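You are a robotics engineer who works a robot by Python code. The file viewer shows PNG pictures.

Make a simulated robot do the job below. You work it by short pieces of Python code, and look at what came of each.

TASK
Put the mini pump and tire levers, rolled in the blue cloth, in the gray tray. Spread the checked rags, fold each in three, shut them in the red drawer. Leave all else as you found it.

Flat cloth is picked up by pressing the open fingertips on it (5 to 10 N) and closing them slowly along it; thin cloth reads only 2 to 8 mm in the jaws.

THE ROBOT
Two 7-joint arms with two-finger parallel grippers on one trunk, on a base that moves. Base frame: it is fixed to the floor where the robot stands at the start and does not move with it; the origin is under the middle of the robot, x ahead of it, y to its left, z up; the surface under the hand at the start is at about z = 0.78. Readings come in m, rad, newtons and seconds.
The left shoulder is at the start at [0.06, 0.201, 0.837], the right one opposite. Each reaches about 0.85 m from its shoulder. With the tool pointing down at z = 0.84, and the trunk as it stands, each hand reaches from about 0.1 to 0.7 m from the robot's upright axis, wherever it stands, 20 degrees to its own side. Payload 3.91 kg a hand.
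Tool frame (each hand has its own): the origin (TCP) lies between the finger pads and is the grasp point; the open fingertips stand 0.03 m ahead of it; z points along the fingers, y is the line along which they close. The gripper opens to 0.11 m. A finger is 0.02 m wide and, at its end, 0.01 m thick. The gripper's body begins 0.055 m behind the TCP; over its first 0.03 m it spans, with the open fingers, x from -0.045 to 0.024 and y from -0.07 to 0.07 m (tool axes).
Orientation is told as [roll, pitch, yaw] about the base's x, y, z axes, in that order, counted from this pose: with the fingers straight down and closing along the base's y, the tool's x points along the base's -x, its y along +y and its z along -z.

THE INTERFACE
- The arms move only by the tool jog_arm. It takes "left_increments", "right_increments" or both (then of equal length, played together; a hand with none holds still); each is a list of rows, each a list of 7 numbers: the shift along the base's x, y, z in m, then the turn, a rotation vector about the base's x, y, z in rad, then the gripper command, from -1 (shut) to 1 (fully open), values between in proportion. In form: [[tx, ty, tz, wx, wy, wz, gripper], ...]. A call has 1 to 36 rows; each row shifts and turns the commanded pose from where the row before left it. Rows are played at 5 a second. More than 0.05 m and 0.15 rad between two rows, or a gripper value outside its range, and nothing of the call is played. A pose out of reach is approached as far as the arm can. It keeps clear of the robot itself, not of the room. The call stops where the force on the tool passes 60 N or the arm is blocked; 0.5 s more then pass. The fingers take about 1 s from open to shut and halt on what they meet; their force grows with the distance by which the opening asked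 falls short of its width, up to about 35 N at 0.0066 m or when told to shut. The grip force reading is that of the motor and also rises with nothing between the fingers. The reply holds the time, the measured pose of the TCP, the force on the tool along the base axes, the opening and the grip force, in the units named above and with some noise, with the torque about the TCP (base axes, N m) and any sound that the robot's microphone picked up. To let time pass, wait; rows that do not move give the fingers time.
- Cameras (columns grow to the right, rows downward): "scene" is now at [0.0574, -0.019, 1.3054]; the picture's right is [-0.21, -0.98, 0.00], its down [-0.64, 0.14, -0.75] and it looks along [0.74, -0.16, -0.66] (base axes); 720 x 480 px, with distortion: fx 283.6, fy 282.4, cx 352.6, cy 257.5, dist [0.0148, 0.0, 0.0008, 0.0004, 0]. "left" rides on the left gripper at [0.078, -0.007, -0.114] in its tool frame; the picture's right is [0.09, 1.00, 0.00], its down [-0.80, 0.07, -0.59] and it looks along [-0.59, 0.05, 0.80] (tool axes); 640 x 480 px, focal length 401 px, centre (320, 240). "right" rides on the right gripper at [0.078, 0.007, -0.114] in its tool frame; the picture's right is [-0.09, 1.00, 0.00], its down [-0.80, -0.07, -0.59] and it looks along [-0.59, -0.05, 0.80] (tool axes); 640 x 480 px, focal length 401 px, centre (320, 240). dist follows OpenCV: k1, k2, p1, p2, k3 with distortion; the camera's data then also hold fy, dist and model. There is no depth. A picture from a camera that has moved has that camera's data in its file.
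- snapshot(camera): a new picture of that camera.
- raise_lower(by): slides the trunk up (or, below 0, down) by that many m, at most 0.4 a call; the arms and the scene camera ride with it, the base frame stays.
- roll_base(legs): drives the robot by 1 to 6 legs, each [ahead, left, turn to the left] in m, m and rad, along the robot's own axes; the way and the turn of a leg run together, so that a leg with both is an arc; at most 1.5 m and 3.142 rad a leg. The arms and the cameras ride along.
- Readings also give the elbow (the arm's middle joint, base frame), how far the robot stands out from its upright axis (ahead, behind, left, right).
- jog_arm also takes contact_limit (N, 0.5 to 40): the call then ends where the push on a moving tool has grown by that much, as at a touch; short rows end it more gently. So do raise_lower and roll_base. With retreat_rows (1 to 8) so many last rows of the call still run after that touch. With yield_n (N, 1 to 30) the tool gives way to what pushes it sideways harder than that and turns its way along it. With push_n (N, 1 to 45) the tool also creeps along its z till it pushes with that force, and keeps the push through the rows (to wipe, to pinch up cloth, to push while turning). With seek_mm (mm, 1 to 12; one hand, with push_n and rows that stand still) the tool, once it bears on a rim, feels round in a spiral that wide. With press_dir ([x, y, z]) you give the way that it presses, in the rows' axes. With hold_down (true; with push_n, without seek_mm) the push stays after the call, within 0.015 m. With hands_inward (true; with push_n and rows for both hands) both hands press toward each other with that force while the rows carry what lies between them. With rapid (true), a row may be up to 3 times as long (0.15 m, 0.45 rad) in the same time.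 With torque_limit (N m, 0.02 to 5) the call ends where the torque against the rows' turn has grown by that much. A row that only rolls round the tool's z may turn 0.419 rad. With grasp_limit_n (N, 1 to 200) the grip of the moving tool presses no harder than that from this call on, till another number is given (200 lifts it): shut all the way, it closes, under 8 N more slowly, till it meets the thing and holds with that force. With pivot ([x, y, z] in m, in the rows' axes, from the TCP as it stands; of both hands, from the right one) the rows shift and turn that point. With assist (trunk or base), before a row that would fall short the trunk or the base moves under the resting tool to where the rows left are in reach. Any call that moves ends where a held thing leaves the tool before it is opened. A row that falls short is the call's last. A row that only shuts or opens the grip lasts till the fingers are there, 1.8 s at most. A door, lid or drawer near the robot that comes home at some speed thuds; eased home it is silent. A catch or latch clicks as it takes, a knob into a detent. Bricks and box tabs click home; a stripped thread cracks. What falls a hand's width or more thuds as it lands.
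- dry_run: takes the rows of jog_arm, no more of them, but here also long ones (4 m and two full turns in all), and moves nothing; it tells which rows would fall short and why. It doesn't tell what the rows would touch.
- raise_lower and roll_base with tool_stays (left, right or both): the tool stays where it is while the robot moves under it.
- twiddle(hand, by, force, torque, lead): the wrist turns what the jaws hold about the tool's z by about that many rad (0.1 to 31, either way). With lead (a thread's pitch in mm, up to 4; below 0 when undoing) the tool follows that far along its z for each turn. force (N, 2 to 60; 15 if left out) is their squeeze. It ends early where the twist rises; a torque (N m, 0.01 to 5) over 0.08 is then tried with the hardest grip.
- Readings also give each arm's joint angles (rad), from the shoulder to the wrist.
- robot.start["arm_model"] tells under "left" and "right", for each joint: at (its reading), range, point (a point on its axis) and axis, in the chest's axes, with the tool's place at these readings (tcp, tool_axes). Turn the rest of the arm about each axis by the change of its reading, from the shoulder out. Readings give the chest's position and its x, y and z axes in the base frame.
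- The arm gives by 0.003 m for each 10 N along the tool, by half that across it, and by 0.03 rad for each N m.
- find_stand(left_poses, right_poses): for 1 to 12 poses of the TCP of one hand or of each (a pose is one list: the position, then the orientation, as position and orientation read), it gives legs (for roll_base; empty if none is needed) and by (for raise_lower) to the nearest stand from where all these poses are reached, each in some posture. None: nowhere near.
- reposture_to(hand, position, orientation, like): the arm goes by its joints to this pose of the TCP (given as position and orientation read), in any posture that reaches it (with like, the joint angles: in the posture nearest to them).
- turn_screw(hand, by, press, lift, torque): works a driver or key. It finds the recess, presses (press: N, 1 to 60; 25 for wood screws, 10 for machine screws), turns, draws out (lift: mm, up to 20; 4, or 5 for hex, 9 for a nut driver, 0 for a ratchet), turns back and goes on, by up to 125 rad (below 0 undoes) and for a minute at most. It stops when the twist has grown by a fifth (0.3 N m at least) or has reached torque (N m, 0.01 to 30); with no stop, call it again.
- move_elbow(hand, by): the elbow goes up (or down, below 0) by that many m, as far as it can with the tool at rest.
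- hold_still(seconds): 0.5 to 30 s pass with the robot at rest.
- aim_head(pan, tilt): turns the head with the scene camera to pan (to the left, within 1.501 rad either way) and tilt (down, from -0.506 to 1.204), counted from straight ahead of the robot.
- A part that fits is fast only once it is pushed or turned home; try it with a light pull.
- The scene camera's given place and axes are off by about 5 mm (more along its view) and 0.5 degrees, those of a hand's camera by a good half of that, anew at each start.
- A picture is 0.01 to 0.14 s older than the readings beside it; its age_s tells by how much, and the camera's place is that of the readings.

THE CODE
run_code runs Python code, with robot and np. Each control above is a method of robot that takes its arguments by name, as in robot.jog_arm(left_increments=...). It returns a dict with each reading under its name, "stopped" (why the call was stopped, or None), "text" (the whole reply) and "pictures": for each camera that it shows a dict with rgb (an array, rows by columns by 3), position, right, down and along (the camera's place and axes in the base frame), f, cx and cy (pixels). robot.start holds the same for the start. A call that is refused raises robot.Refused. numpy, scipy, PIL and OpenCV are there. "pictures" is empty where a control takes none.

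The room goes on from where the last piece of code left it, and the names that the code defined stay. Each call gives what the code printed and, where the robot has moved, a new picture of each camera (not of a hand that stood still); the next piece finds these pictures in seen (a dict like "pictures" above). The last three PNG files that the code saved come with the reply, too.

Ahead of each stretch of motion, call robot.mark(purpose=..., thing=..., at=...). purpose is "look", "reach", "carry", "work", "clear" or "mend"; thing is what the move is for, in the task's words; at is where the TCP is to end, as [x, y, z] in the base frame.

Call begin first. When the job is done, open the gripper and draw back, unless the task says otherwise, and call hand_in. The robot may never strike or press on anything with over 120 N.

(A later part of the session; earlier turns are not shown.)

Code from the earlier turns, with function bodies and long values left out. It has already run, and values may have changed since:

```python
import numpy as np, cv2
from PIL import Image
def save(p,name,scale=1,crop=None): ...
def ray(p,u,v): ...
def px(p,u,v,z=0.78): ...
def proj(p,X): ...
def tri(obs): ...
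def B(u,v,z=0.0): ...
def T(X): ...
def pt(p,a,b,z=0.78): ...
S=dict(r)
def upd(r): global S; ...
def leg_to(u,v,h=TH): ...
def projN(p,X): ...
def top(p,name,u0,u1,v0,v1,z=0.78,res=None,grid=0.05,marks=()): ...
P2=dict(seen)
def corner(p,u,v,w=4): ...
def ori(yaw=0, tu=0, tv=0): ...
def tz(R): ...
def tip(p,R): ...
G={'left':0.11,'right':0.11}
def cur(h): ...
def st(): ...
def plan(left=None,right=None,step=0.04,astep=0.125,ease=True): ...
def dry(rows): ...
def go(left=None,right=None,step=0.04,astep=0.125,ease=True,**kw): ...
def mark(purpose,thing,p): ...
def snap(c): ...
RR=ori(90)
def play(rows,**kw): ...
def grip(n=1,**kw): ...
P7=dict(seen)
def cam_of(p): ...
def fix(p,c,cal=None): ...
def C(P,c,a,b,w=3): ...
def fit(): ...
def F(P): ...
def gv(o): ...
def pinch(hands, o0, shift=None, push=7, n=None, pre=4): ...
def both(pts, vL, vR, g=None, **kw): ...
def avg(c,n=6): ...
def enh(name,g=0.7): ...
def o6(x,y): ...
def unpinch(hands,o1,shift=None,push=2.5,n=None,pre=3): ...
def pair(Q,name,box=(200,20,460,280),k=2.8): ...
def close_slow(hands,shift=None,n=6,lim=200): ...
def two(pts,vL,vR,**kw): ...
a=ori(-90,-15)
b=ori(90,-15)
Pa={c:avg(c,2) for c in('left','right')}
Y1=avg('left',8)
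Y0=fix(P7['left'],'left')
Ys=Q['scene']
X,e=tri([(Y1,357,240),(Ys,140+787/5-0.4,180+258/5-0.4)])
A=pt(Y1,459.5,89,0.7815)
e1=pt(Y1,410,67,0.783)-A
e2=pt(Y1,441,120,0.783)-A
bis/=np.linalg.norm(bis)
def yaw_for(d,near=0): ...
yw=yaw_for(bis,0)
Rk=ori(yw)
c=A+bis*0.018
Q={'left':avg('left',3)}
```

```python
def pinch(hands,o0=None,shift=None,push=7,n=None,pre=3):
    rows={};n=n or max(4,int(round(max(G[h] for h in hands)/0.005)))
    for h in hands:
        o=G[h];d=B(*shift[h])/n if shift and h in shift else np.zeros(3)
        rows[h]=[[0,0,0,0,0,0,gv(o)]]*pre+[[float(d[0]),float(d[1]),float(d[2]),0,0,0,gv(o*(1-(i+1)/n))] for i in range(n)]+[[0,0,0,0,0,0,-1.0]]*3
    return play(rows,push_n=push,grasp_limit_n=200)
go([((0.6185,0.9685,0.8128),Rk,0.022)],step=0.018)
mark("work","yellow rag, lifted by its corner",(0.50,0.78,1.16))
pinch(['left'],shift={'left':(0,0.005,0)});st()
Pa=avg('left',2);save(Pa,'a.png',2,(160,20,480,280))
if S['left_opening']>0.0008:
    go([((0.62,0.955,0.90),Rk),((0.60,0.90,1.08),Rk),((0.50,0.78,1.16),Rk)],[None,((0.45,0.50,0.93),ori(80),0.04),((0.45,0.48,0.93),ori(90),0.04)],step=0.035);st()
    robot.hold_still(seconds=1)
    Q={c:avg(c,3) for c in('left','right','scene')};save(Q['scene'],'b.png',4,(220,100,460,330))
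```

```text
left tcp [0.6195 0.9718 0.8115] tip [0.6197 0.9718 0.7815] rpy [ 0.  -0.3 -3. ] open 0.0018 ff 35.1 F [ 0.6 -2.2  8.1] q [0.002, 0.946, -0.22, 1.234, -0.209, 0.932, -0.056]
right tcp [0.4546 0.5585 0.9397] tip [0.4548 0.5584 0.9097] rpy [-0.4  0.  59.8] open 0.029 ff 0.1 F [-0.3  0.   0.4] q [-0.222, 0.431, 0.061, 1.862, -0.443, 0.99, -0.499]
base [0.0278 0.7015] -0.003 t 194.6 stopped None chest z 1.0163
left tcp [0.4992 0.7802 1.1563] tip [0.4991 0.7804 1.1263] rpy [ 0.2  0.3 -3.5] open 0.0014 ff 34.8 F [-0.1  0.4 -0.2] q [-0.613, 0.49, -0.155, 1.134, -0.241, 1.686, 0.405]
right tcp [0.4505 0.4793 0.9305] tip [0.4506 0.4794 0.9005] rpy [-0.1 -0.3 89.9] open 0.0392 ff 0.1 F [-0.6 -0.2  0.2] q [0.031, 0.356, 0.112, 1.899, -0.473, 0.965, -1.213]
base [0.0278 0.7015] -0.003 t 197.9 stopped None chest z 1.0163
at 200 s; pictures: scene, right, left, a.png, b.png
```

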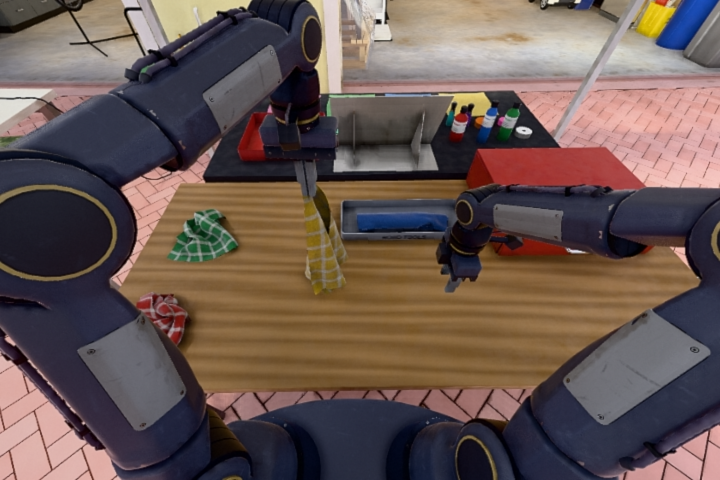

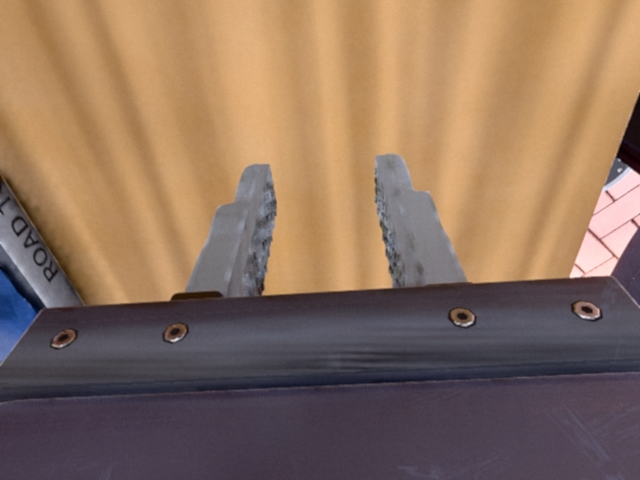

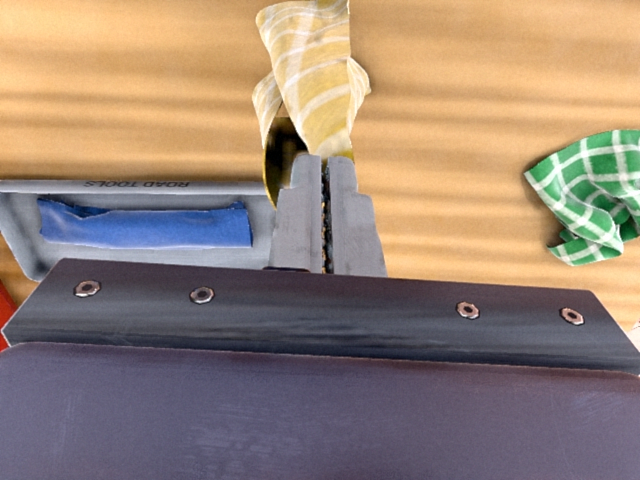

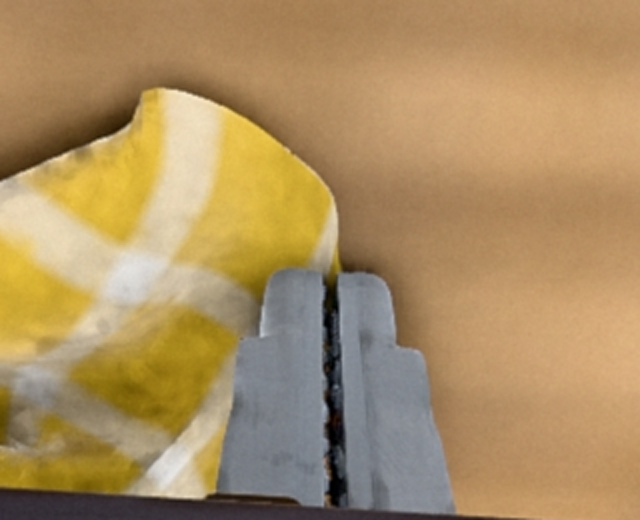

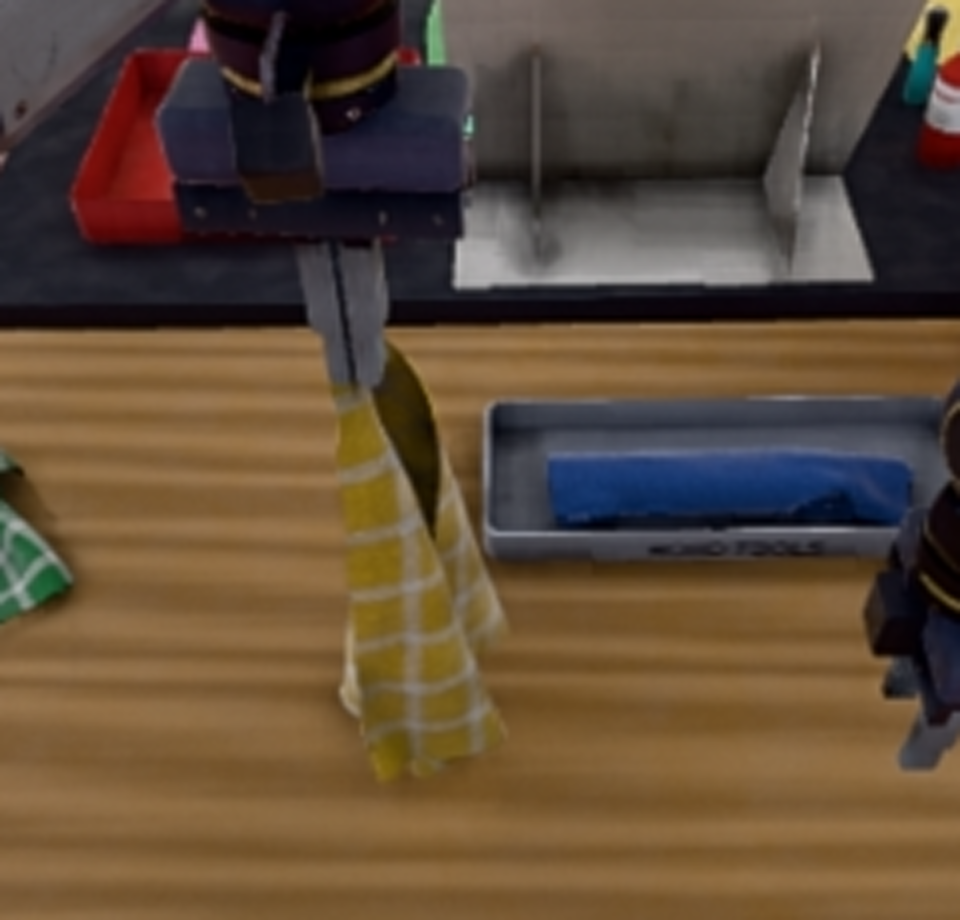

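```python
Y2=dict(Q)
rows=plan([((0.53,0.775,1.12),Rk),((0.60,0.765,1.03),Rk),((0.645,0.76,0.94),ori(0))],[None,((0.42,0.53,0.93),RR,0.03),((0.39,0.62,0.92),RR,0.025)],step=0.025)
print(dry(rows)['text'])
mark("work","yellow rag, trailed on the table",(0.645,0.76,0.94))
play(rows);st()
Q={c:avg(c,4) for c in('left','right','scene')};save(Q['scene'],'b.png',6,(250,190,420,350))
```

```text
every row is in reach
left tcp [0.6452 0.7611 0.9395] tip [0.6452 0.7611 0.9095] rpy [0.  0.1 0. ] open 0.0014 ff 34.7 F [ 0.   0.  -0.2] q [-0.379, 1.018, -0.168, 0.902, -0.199, 1.332, 0.346]
right tcp [0.3893 0.6209 0.9198] tip [0.3893 0.6207 0.8898] rpy [ 0.   0.4 90.3] open 0.0252 ff 0.0 F [-0.4 -0.2  0.4] q [-0.305, 0.442, 0.202, 2.046, -0.515, 0.908, -0.71]
base [0.0278 0.7015] -0.003 t 205.3 stopped None chest z 1.0163
at 205 s; pictures: scene, right, left, b.png
```

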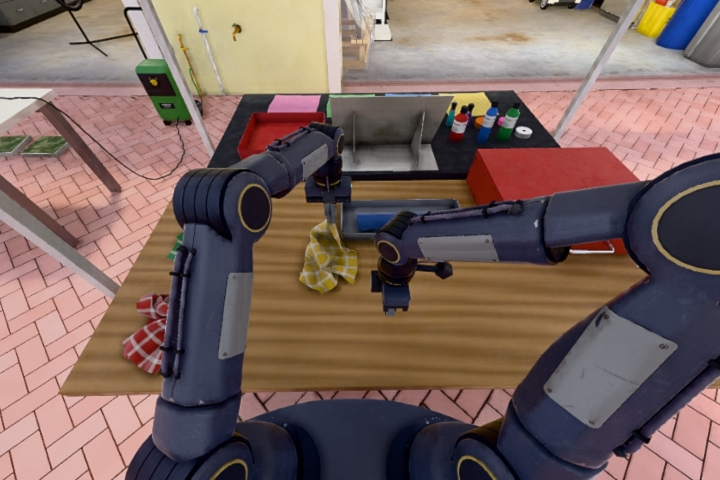

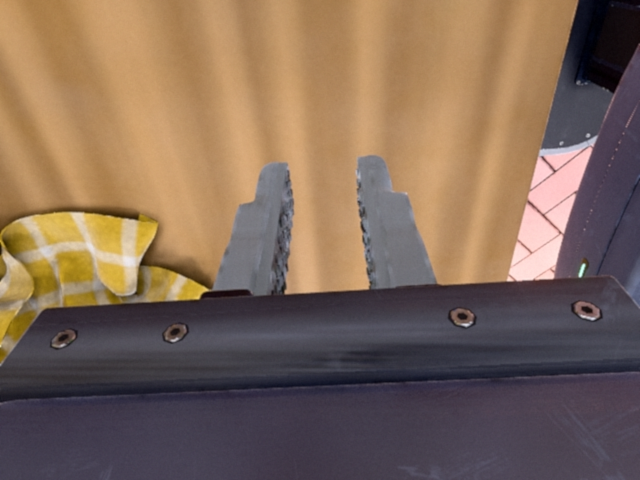

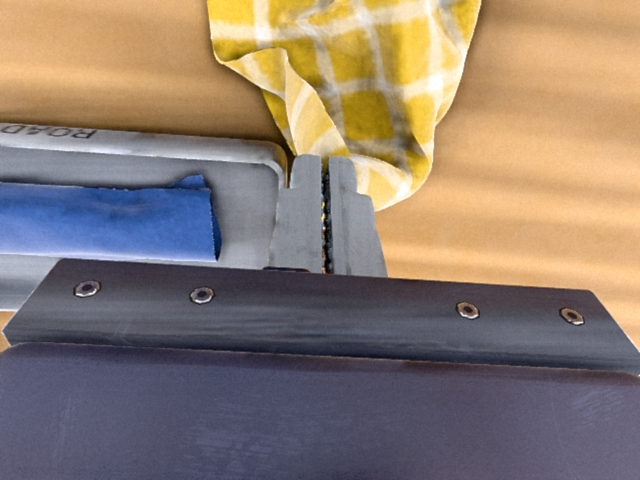

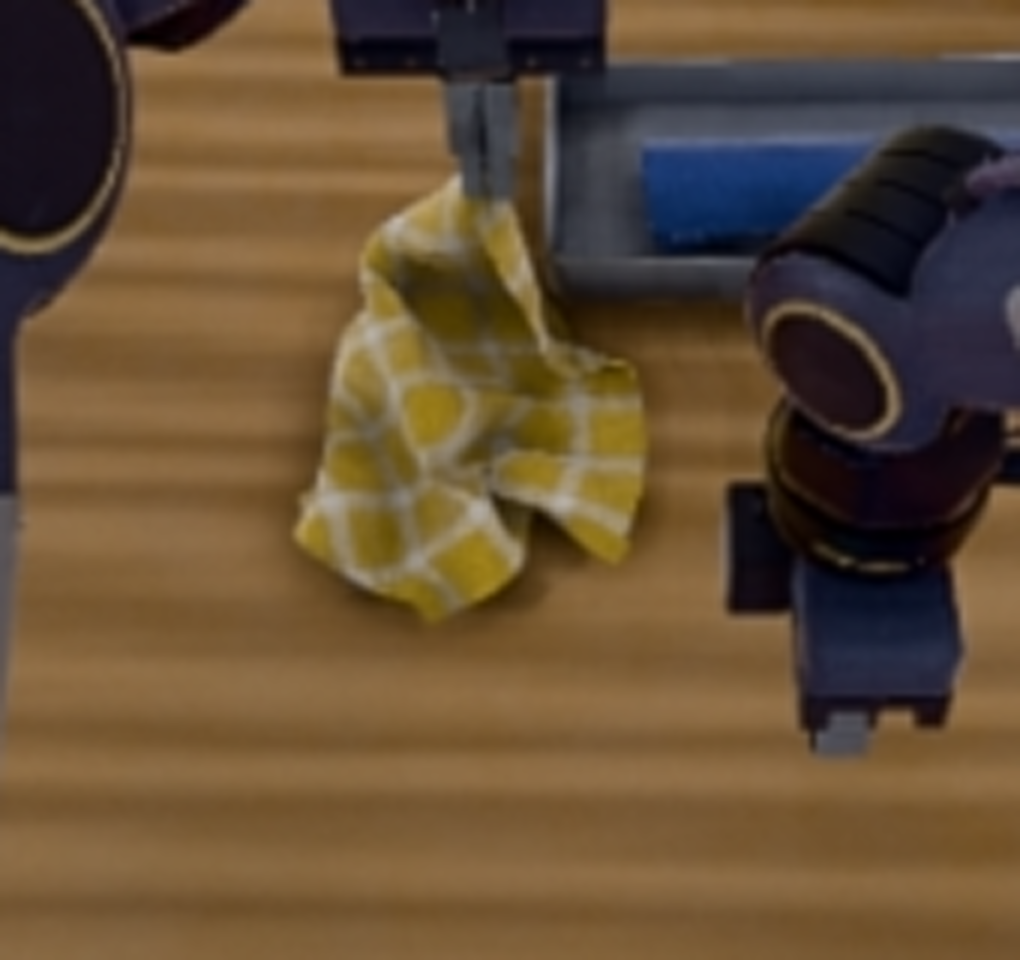

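```python
save(Q['right'],'a.png',5,(0,190,240,370))
save(Q['left'],'b.png',4,(190,0,500,220))
Sx=avg('scene',10);top(Sx,'c.png',0.44,0.76,0.66,0.92,z=0.785,grid=0.02);enh('c.png')
print(pt(Q['right'],158,225,0.783),pt(Sx,250+625/6-.4,190+562/6-.4,0.783))
X,e=tri([(Q['right'],158,225),(Sx,250+625/6-.4,190+562/6-.4)]);print(T(X),e)
```

```text
[0.5183 0.704  0.783 ] [0.5197 0.6997 0.783 ]
[0.5148 0.6997 0.7901] [array([-0.4,  0.2]), array([0. , 0.1])]
at 205 s; pictures: a.png, b.png, c.png
```

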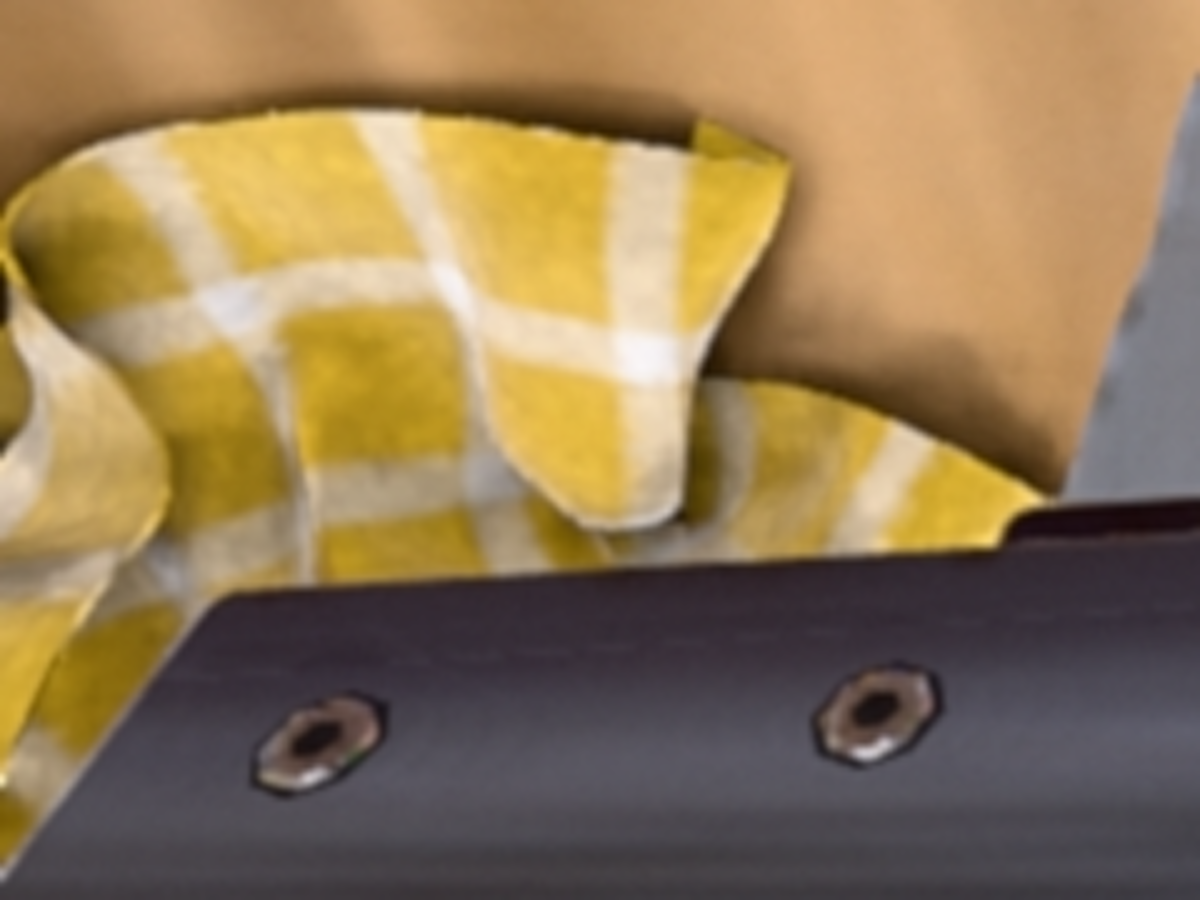

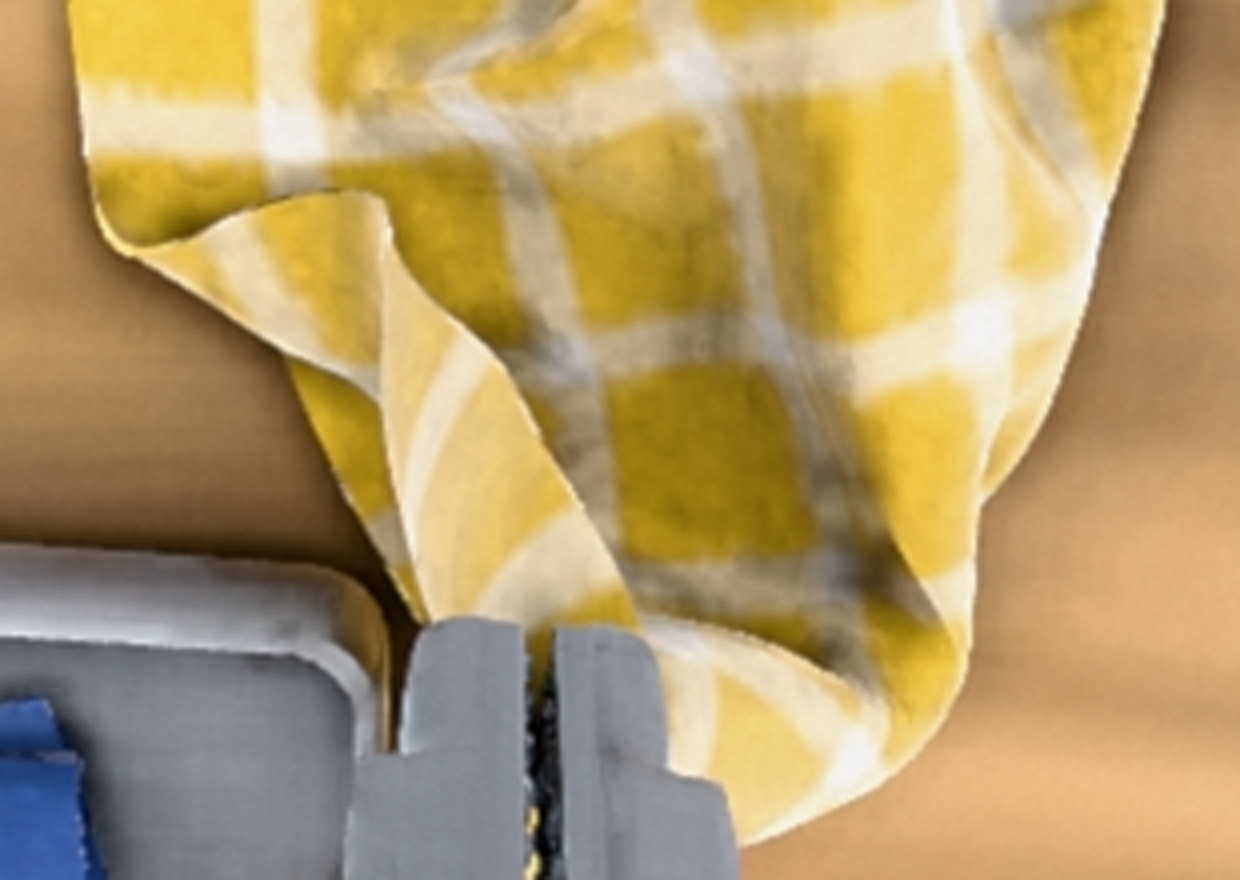

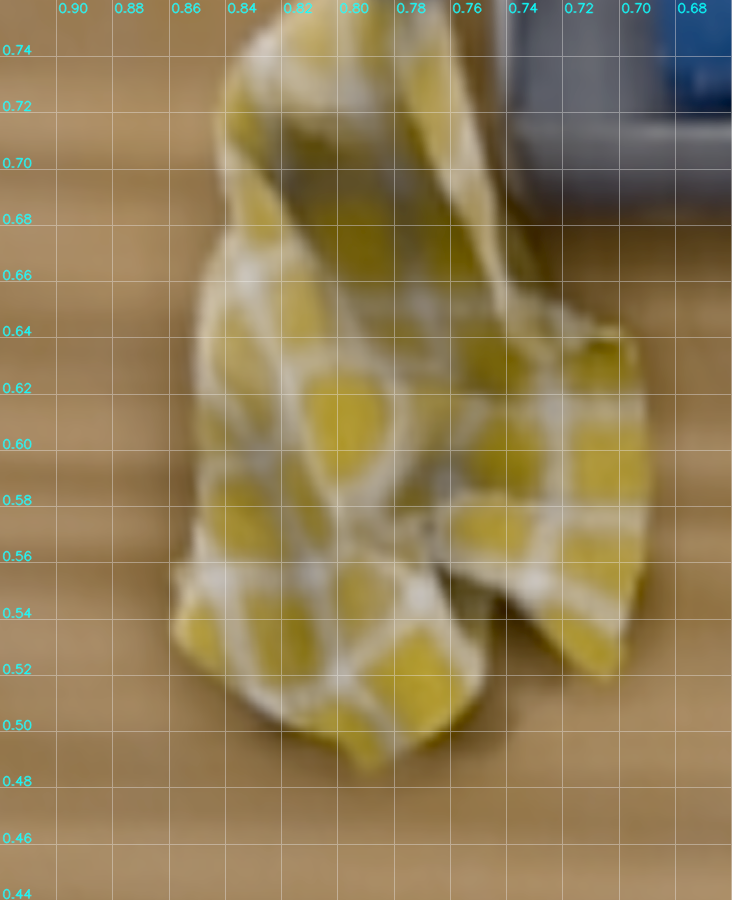

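```python
rows=plan([((0.64,0.84,0.945),ori(20)),((0.62,0.92,0.95),ori(45))],[((0.46,0.66,0.91),ori(50),0.022),((0.535,0.705,0.89),ori(15),0.022)],step=0.025)
print(dry(rows)['text'])
mark("reach","yellow rag's second corner",(0.535,0.705,0.89))
play(rows);st()
Q={c:avg(c,4) for c in('left','right','scene')};save(Q['scene'],'b.png',6,(240,190,410,330))
top(Q['right'],'a.png',0.46,0.66,0.62,0.86,z=0.785,grid=0.02)
```

```text
every row is in reach
left tcp [0.6195 0.9191 0.9502] tip [0.6196 0.9192 0.9202] rpy [ 0.  -0.2 45. ] open 0.0014 ff 35.5 F [ 0.2 -0.3 -0.2] q [-0.257, 0.787, -0.361, 1.157, -0.105, 1.225, 0.819]
right tcp [0.5352 0.7055 0.8902] tip [0.5352 0.7055 0.8602] rpy [ 0.   0.  14.6] open 0.022 ff 0.1 F [-0.3 -0.2  0.2] q [-0.515, 0.89, -0.086, 1.415, -0.291, 1.014, 0.375]
base [0.0278 0.7015] -0.003 t 209.0 stopped None chest z 1.0163
at 209 s; pictures: scene, right, left, b.png, a.png
```

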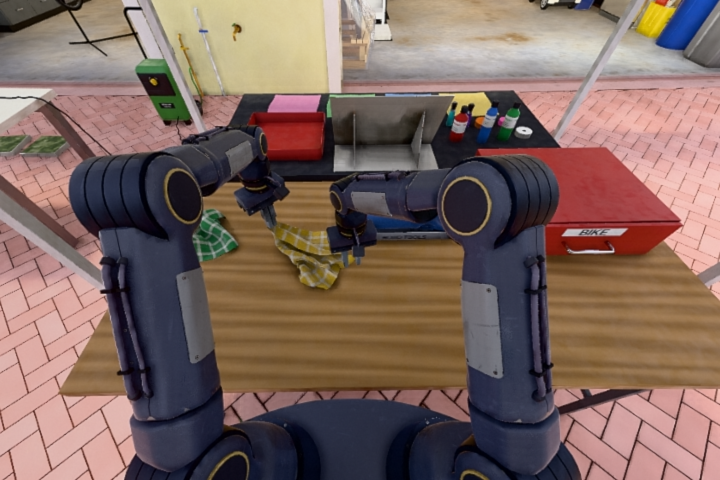

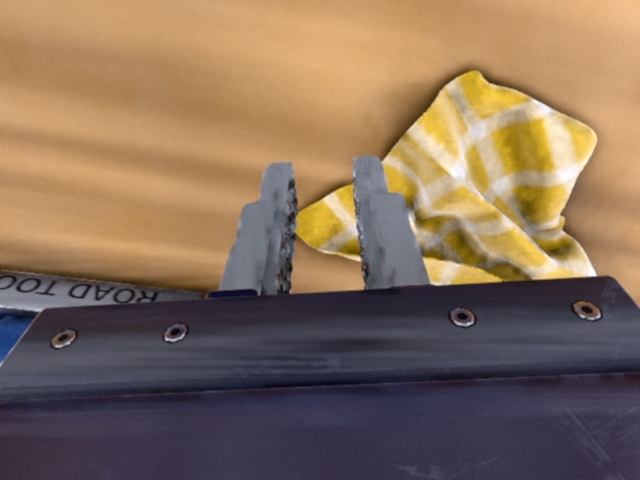

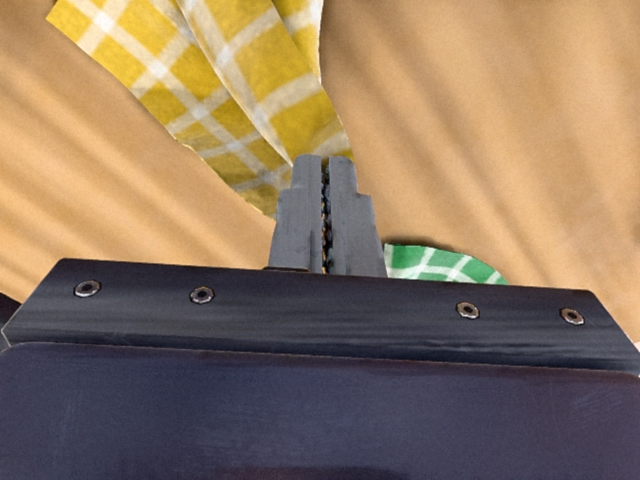

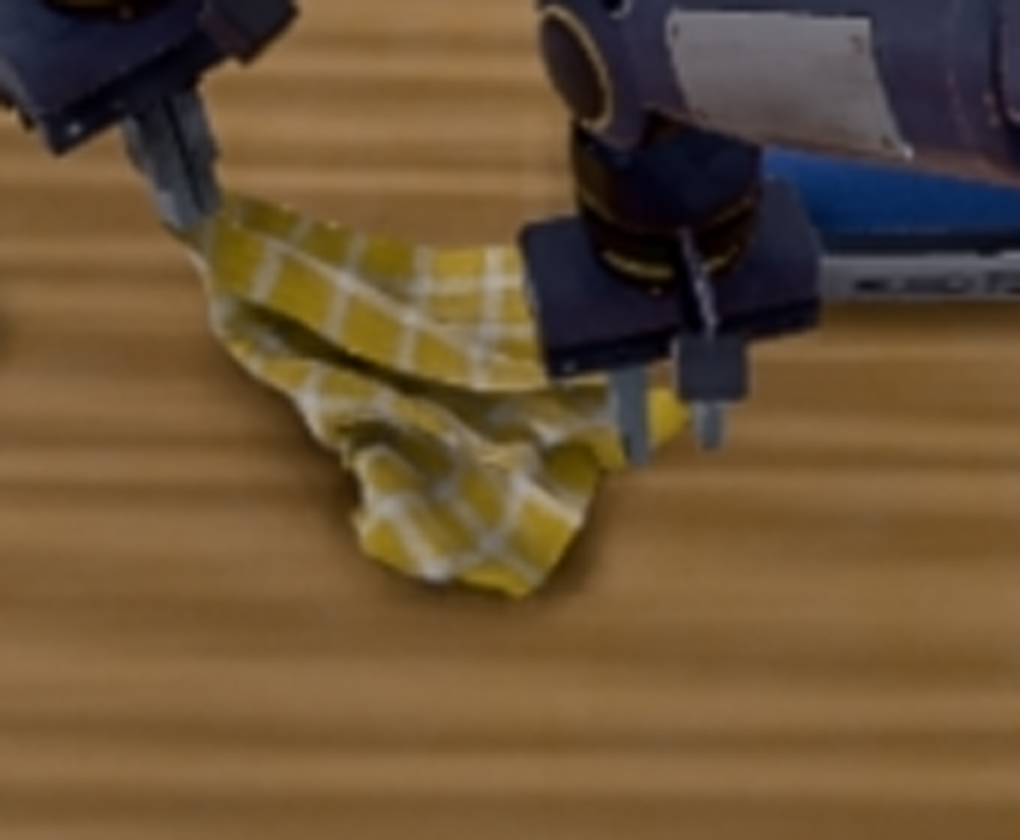

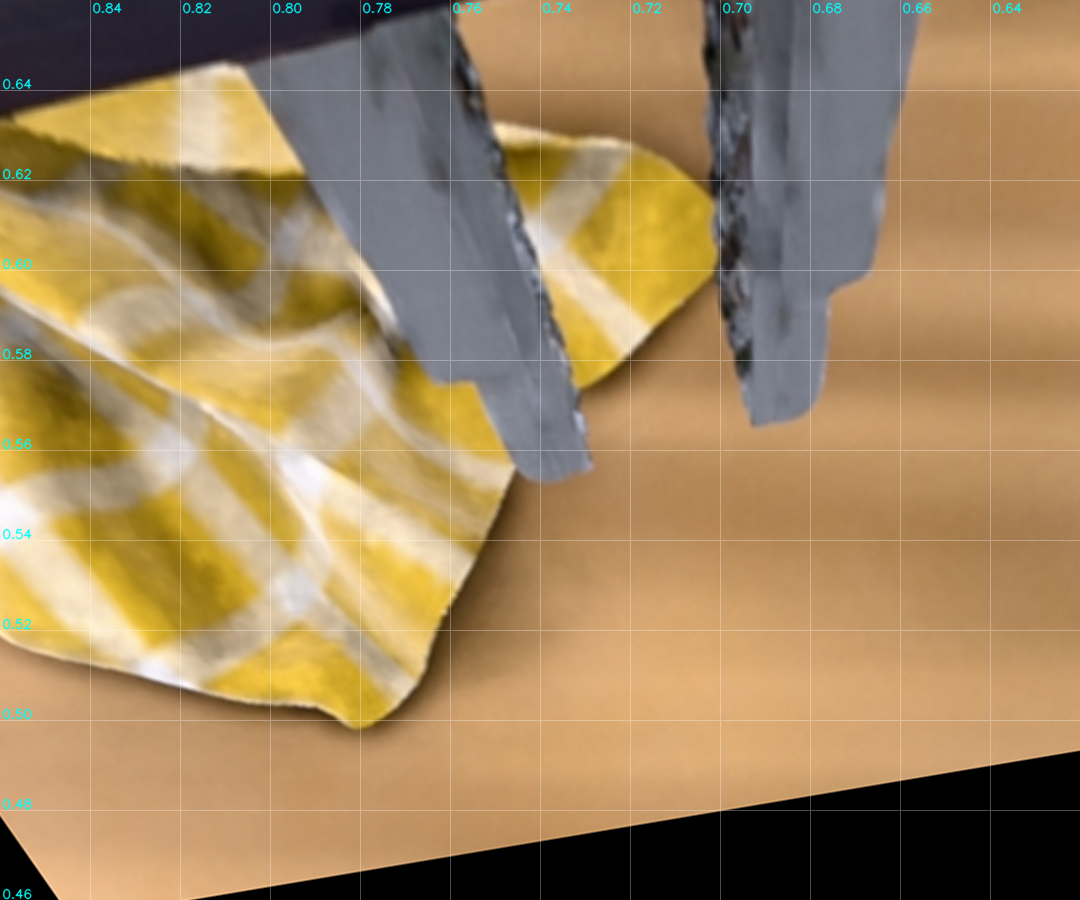

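```python
for z in(0.783,0.80,0.82): print(z,pt(Q['left'],46,19,z),pt(Q['left'],180,140,z),pt(Q['scene'],240+688/6-.4,190+412/6-.4,z),pt(Q['right'],294,226,z))
top(Q['left'],'a.png',0.56,0.76,0.66,0.96,z=0.785,grid=0.02)
save(Q['right'],'b.png',5,(270,130,480,300))
```

```text
0.783 [0.7258 0.7803 0.783 ] [0.7255 0.8845 0.783 ] [0.6105 0.6985 0.783 ] [0.6121 0.7006 0.783 ]
0.8 [0.7164 0.7851 0.8   ] [0.7162 0.883  0.8   ] [0.5973 0.6986 0.8   ] [0.6003 0.7    0.8   ]
0.82 [0.7054 0.7907 0.82  ] [0.7052 0.8812 0.82  ] [0.5819 0.6987 0.82  ] [0.5864 0.6993 0.82  ]
at 209 s; pictures: a.png, b.png
```

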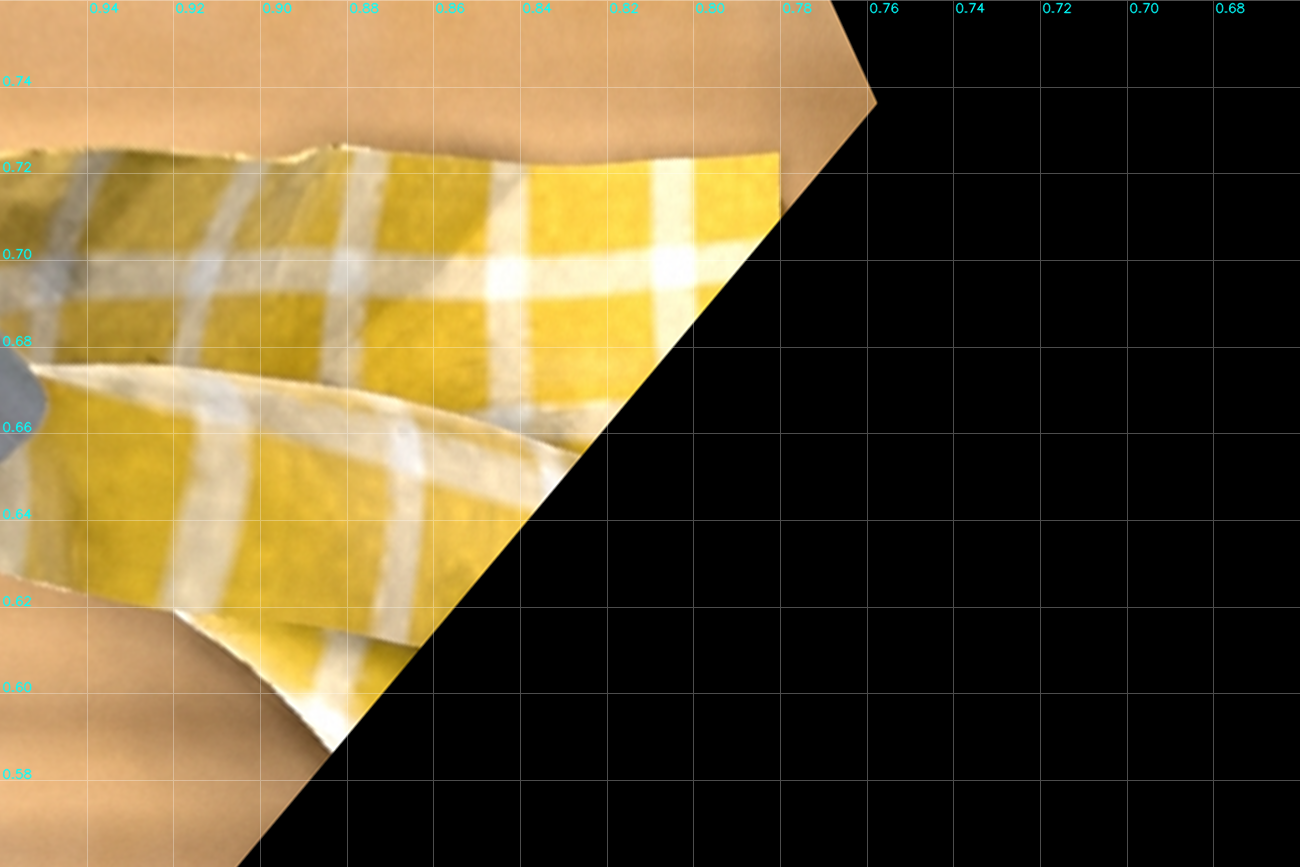

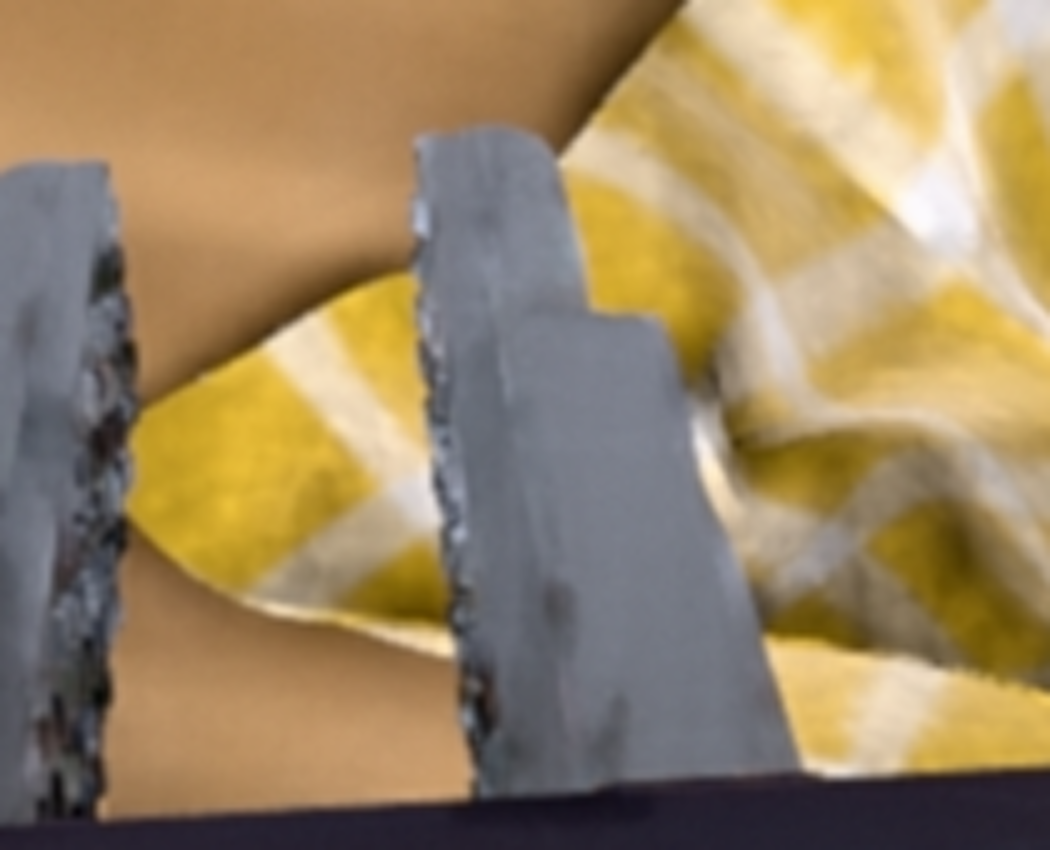

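```python
Rb=ori(3)
go(right=[((0.60,0.712,0.865),Rb,0.022),((0.607,0.716,0.845),Rb,0.022)],step=0.03)
Q={'right':avg('right',3)}
top(Q['right'],'a.png',0.56,0.66,0.66,0.78,z=0.783,grid=0.01,marks=[(0.607,0.716)]);st()
```

```text
left tcp [0.6196 0.9195 0.9502] tip [0.6197 0.9196 0.9202] rpy [ 0.  -0.2 45. ] open 0.0014 ff 35.0 F [-0.1  0.2 -0.2] q [-0.257, 0.787, -0.361, 1.159, -0.105, 1.225, 0.819]
right tcp [0.6069 0.7157 0.8443] tip [0.6069 0.7156 0.8143] rpy [-0.2  0.   3.3] open 0.022 ff 0.0 F [-0.4 -0.1  0.2] q [-0.457, 1.136, -0.124, 1.073, -0.241, 1.084, 0.466]
base [0.0278 0.7015] -0.003 t 211.2 stopped None chest z 1.0163
at 211 s; pictures: scene, right, a.png
```

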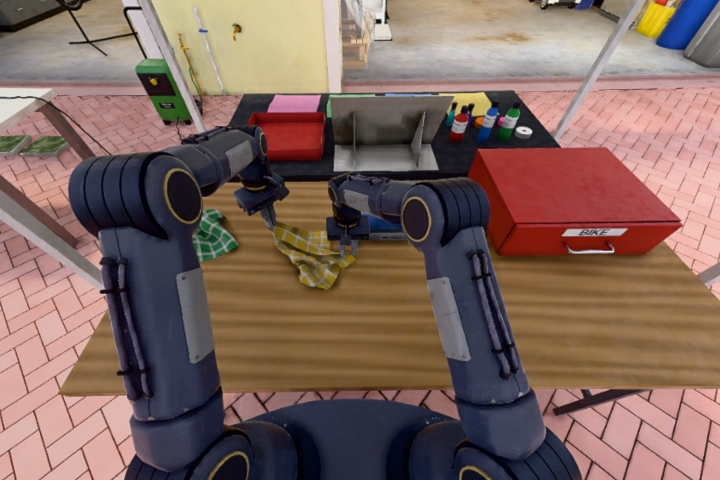

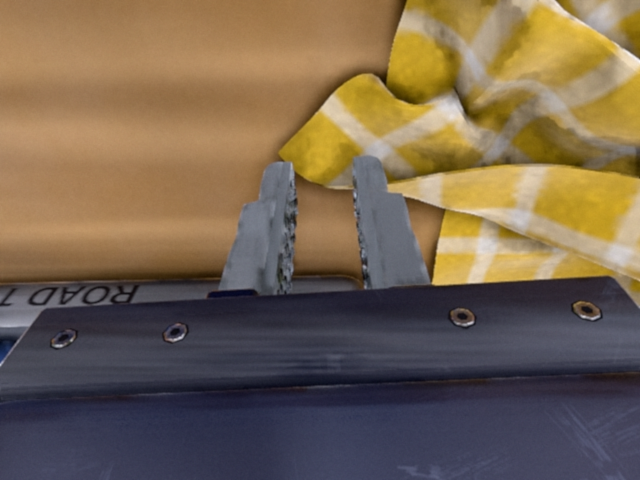

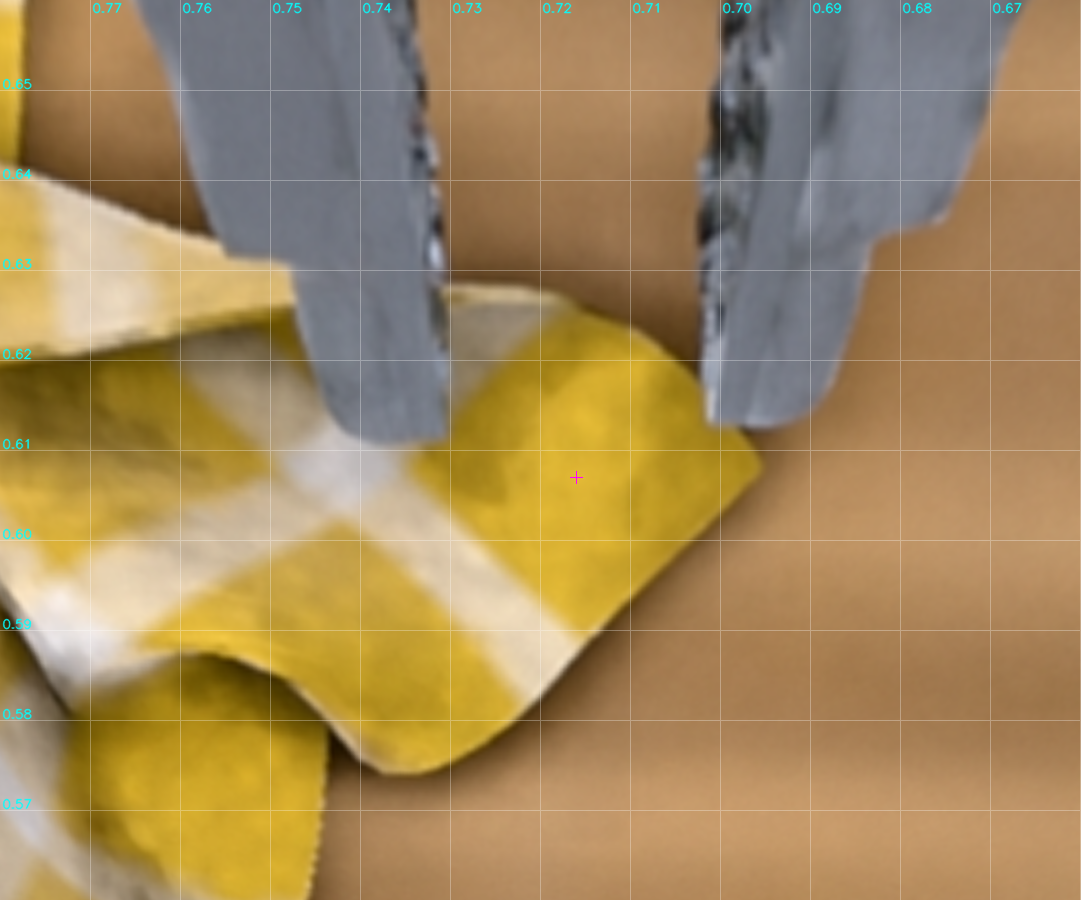

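```python
go(right=[((0.607,0.7145,0.8128),Rb,0.022)],step=0.016)
mark("work","yellow rag, held by two corners",(0.44,0.59,1.12))
pinch(['right'],shift={'right':(0,-0.002,0)});st()
if S['right_opening']>0.0008:
    rows=plan([((0.60,0.91,1.0),ori(55)),((0.52,0.85,1.10),ori(80)),((0.44,0.81,1.125),ori(90))],[((0.598,0.70,0.92),ori(25)),((0.52,0.635,1.08),ori(70)),((0.44,0.59,1.125),ori(90))],step=0.035)
    d=dry(rows);print(d['text'])
    if 'every row' in d['text']: play(rows);st()
    Q={c:avg(c,3) for c in('left','right','scene')};save(Q['scene'],'b.png',4,(240,130,480,350))
```

```text
left tcp [0.6195 0.9196 0.9503] tip [0.6195 0.9197 0.9203] rpy [ 0.  -0.2 45. ] open 0.0014 ff 34.9 F [ 0.   0.3 -0.1] q [-0.255, 0.787, -0.361, 1.157, -0.105, 1.225, 0.819]
right tcp [0.6076 0.7128 0.8119] tip [0.6078 0.7131 0.7819] rpy [ 0.6 -0.4  2.8] open 0.0 ff 27.4 F [-0.1 -0.3  8.4] q [-0.431, 1.18, -0.126, 1.093, -0.239, 1.004, 0.466]
base [0.0278 0.7015] -0.003 t 215.5 stopped None chest z 1.0163
at 216 s; pictures: scene, right
```

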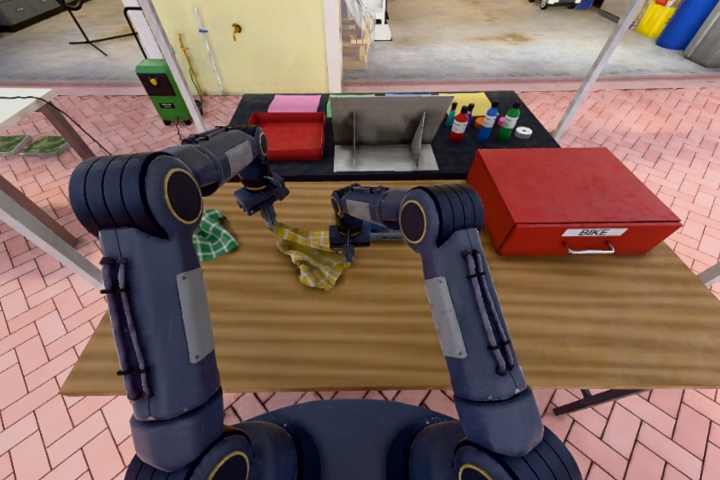

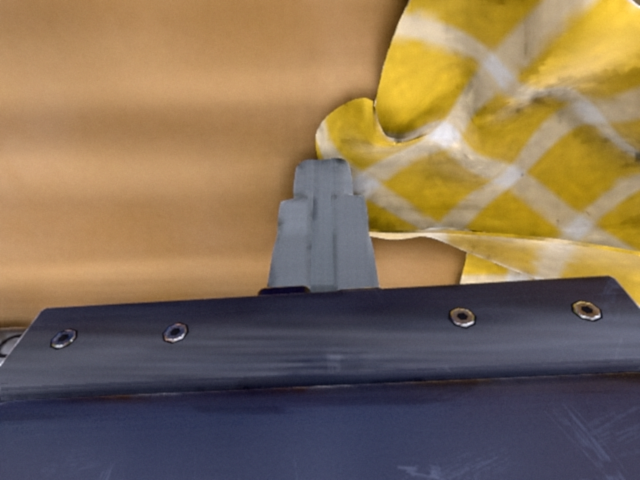

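```python
mark("mend","yellow rag's second corner",(0.605,0.722,0.845))
go(right=[((0.607,0.714,0.828),Rb,0.003),((0.603,0.72,0.848),Rb,0.03)],step=0.012);grip(right=0.03);st()
Q={'right':avg('right',3)}
top(Q['right'],'a.png',0.56,0.66,0.66,0.78,z=0.783,grid=0.01)
```

```text
left tcp [0.6196 0.9195 0.9503] tip [0.6197 0.9196 0.9203] rpy [ 0.  -0.2 45. ] open 0.0014 ff 35.2 F [-0.  -0.2 -0.1] q [-0.257, 0.787, -0.361, 1.159, -0.105, 1.225, 0.819]
right tcp [0.6022 0.7194 0.8441] tip [0.602  0.7192 0.8141] rpy [-0.3  0.3  3. ] open 0.0301 ff 0.2 F [-0.3 -0.1  0.5] q [-0.468, 1.134, -0.127, 1.084, -0.237, 1.084, 0.478]
base [0.0278 0.7015] -0.003 t 217.3 stopped None chest z 1.0163
at 217 s; pictures: scene, right, a.png
```

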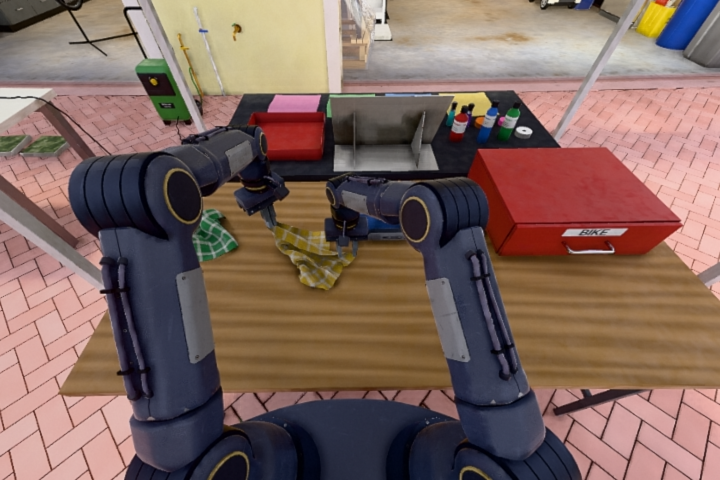

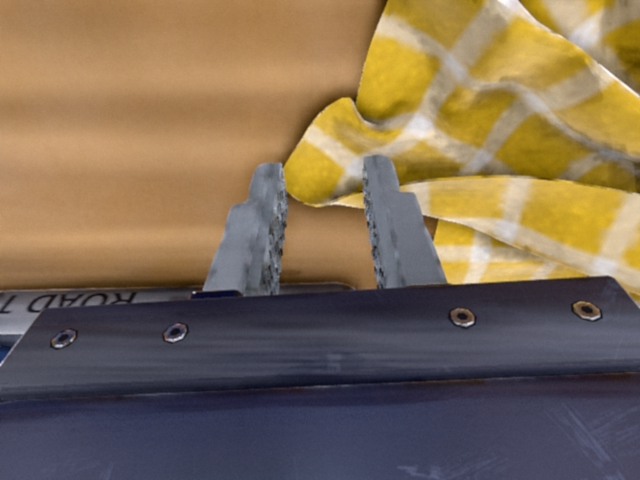

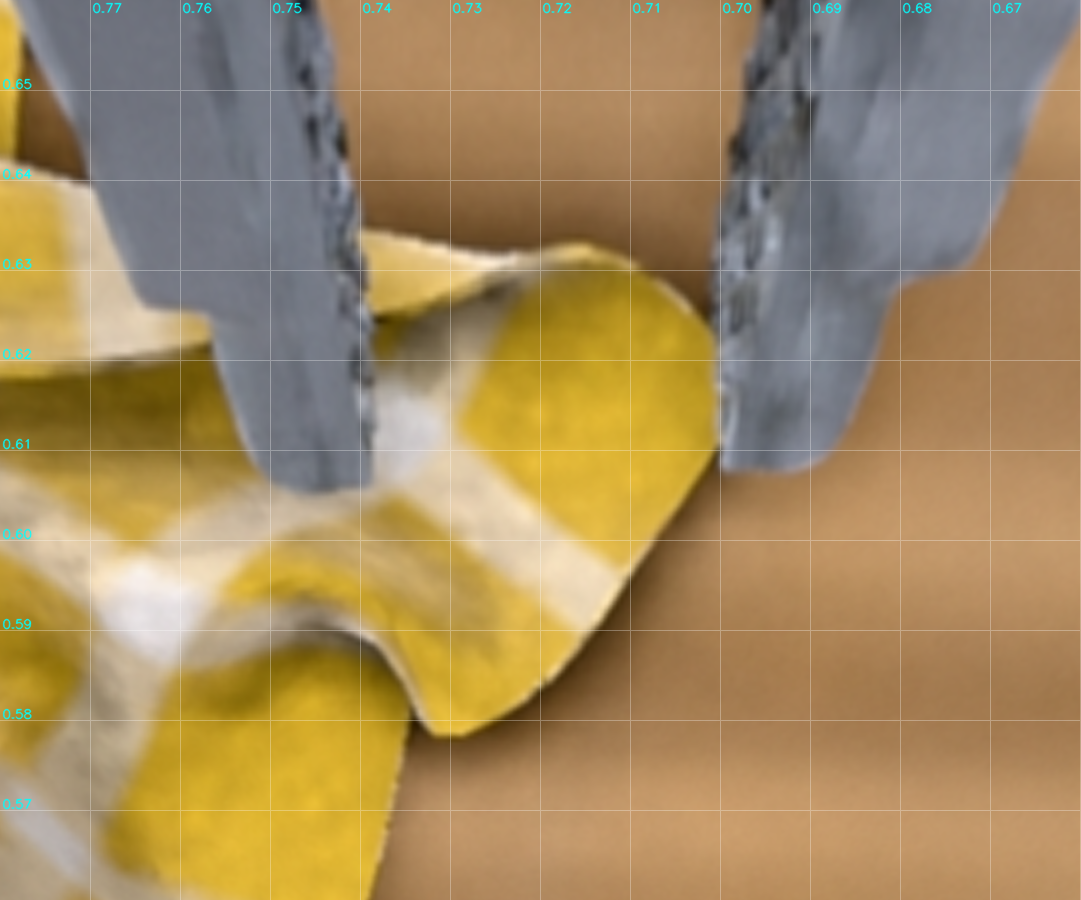

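```python
go(right=[((0.607,0.727,0.83),Rb,0.03),((0.607,0.727,0.8128),Rb,0.03)],step=0.016)
Pa=avg('right',2)
pinch(['right']);st()
pair({'left':Pa,'right':avg('right',2)},'a.png')
if S['right_opening']>0.0008:
    mark("work","yellow rag, held by two corners",(0.44,0.59,1.12))
    rows=plan([((0.60,0.91,1.0),ori(55)),((0.52,0.85,1.10),ori(80)),((0.44,0.81,1.125),ori(90))],[((0.598,0.71,0.92),ori(25)),((0.52,0.64,1.08),ori(70)),((0.44,0.60,1.125),ori(90))],step=0.035)
    d=dry(rows);print(d['text'])
    if 'every row' in d['text']: play(rows);st()
    Q={c:avg(c,3) for c in('left','right','scene')};save(Q['scene'],'b.png',4,(240,130,480,350))
```

```text
left tcp [0.6196 0.9195 0.95  ] tip [0.6196 0.9196 0.92  ] rpy [ 0.  -0.1 45. ] open 0.0014 ff 34.9 F [ 0.  -0.9 -1. ] q [-0.255, 0.787, -0.361, 1.157, -0.105, 1.225, 0.819]
right tcp [0.6076 0.7279 0.8122] tip [0.6078 0.7279 0.7822] rpy [ 0.1 -0.3  3.2] open 0.0 ff 27.4 F [0.5 1.7 6.4] q [-0.457, 1.206, -0.126, 1.054, -0.237, 1.028, 0.48]
base [0.0278 0.7015] -0.003 t 221.3 stopped None chest z 1.0163
at 221 s; pictures: scene, right, a.png
```

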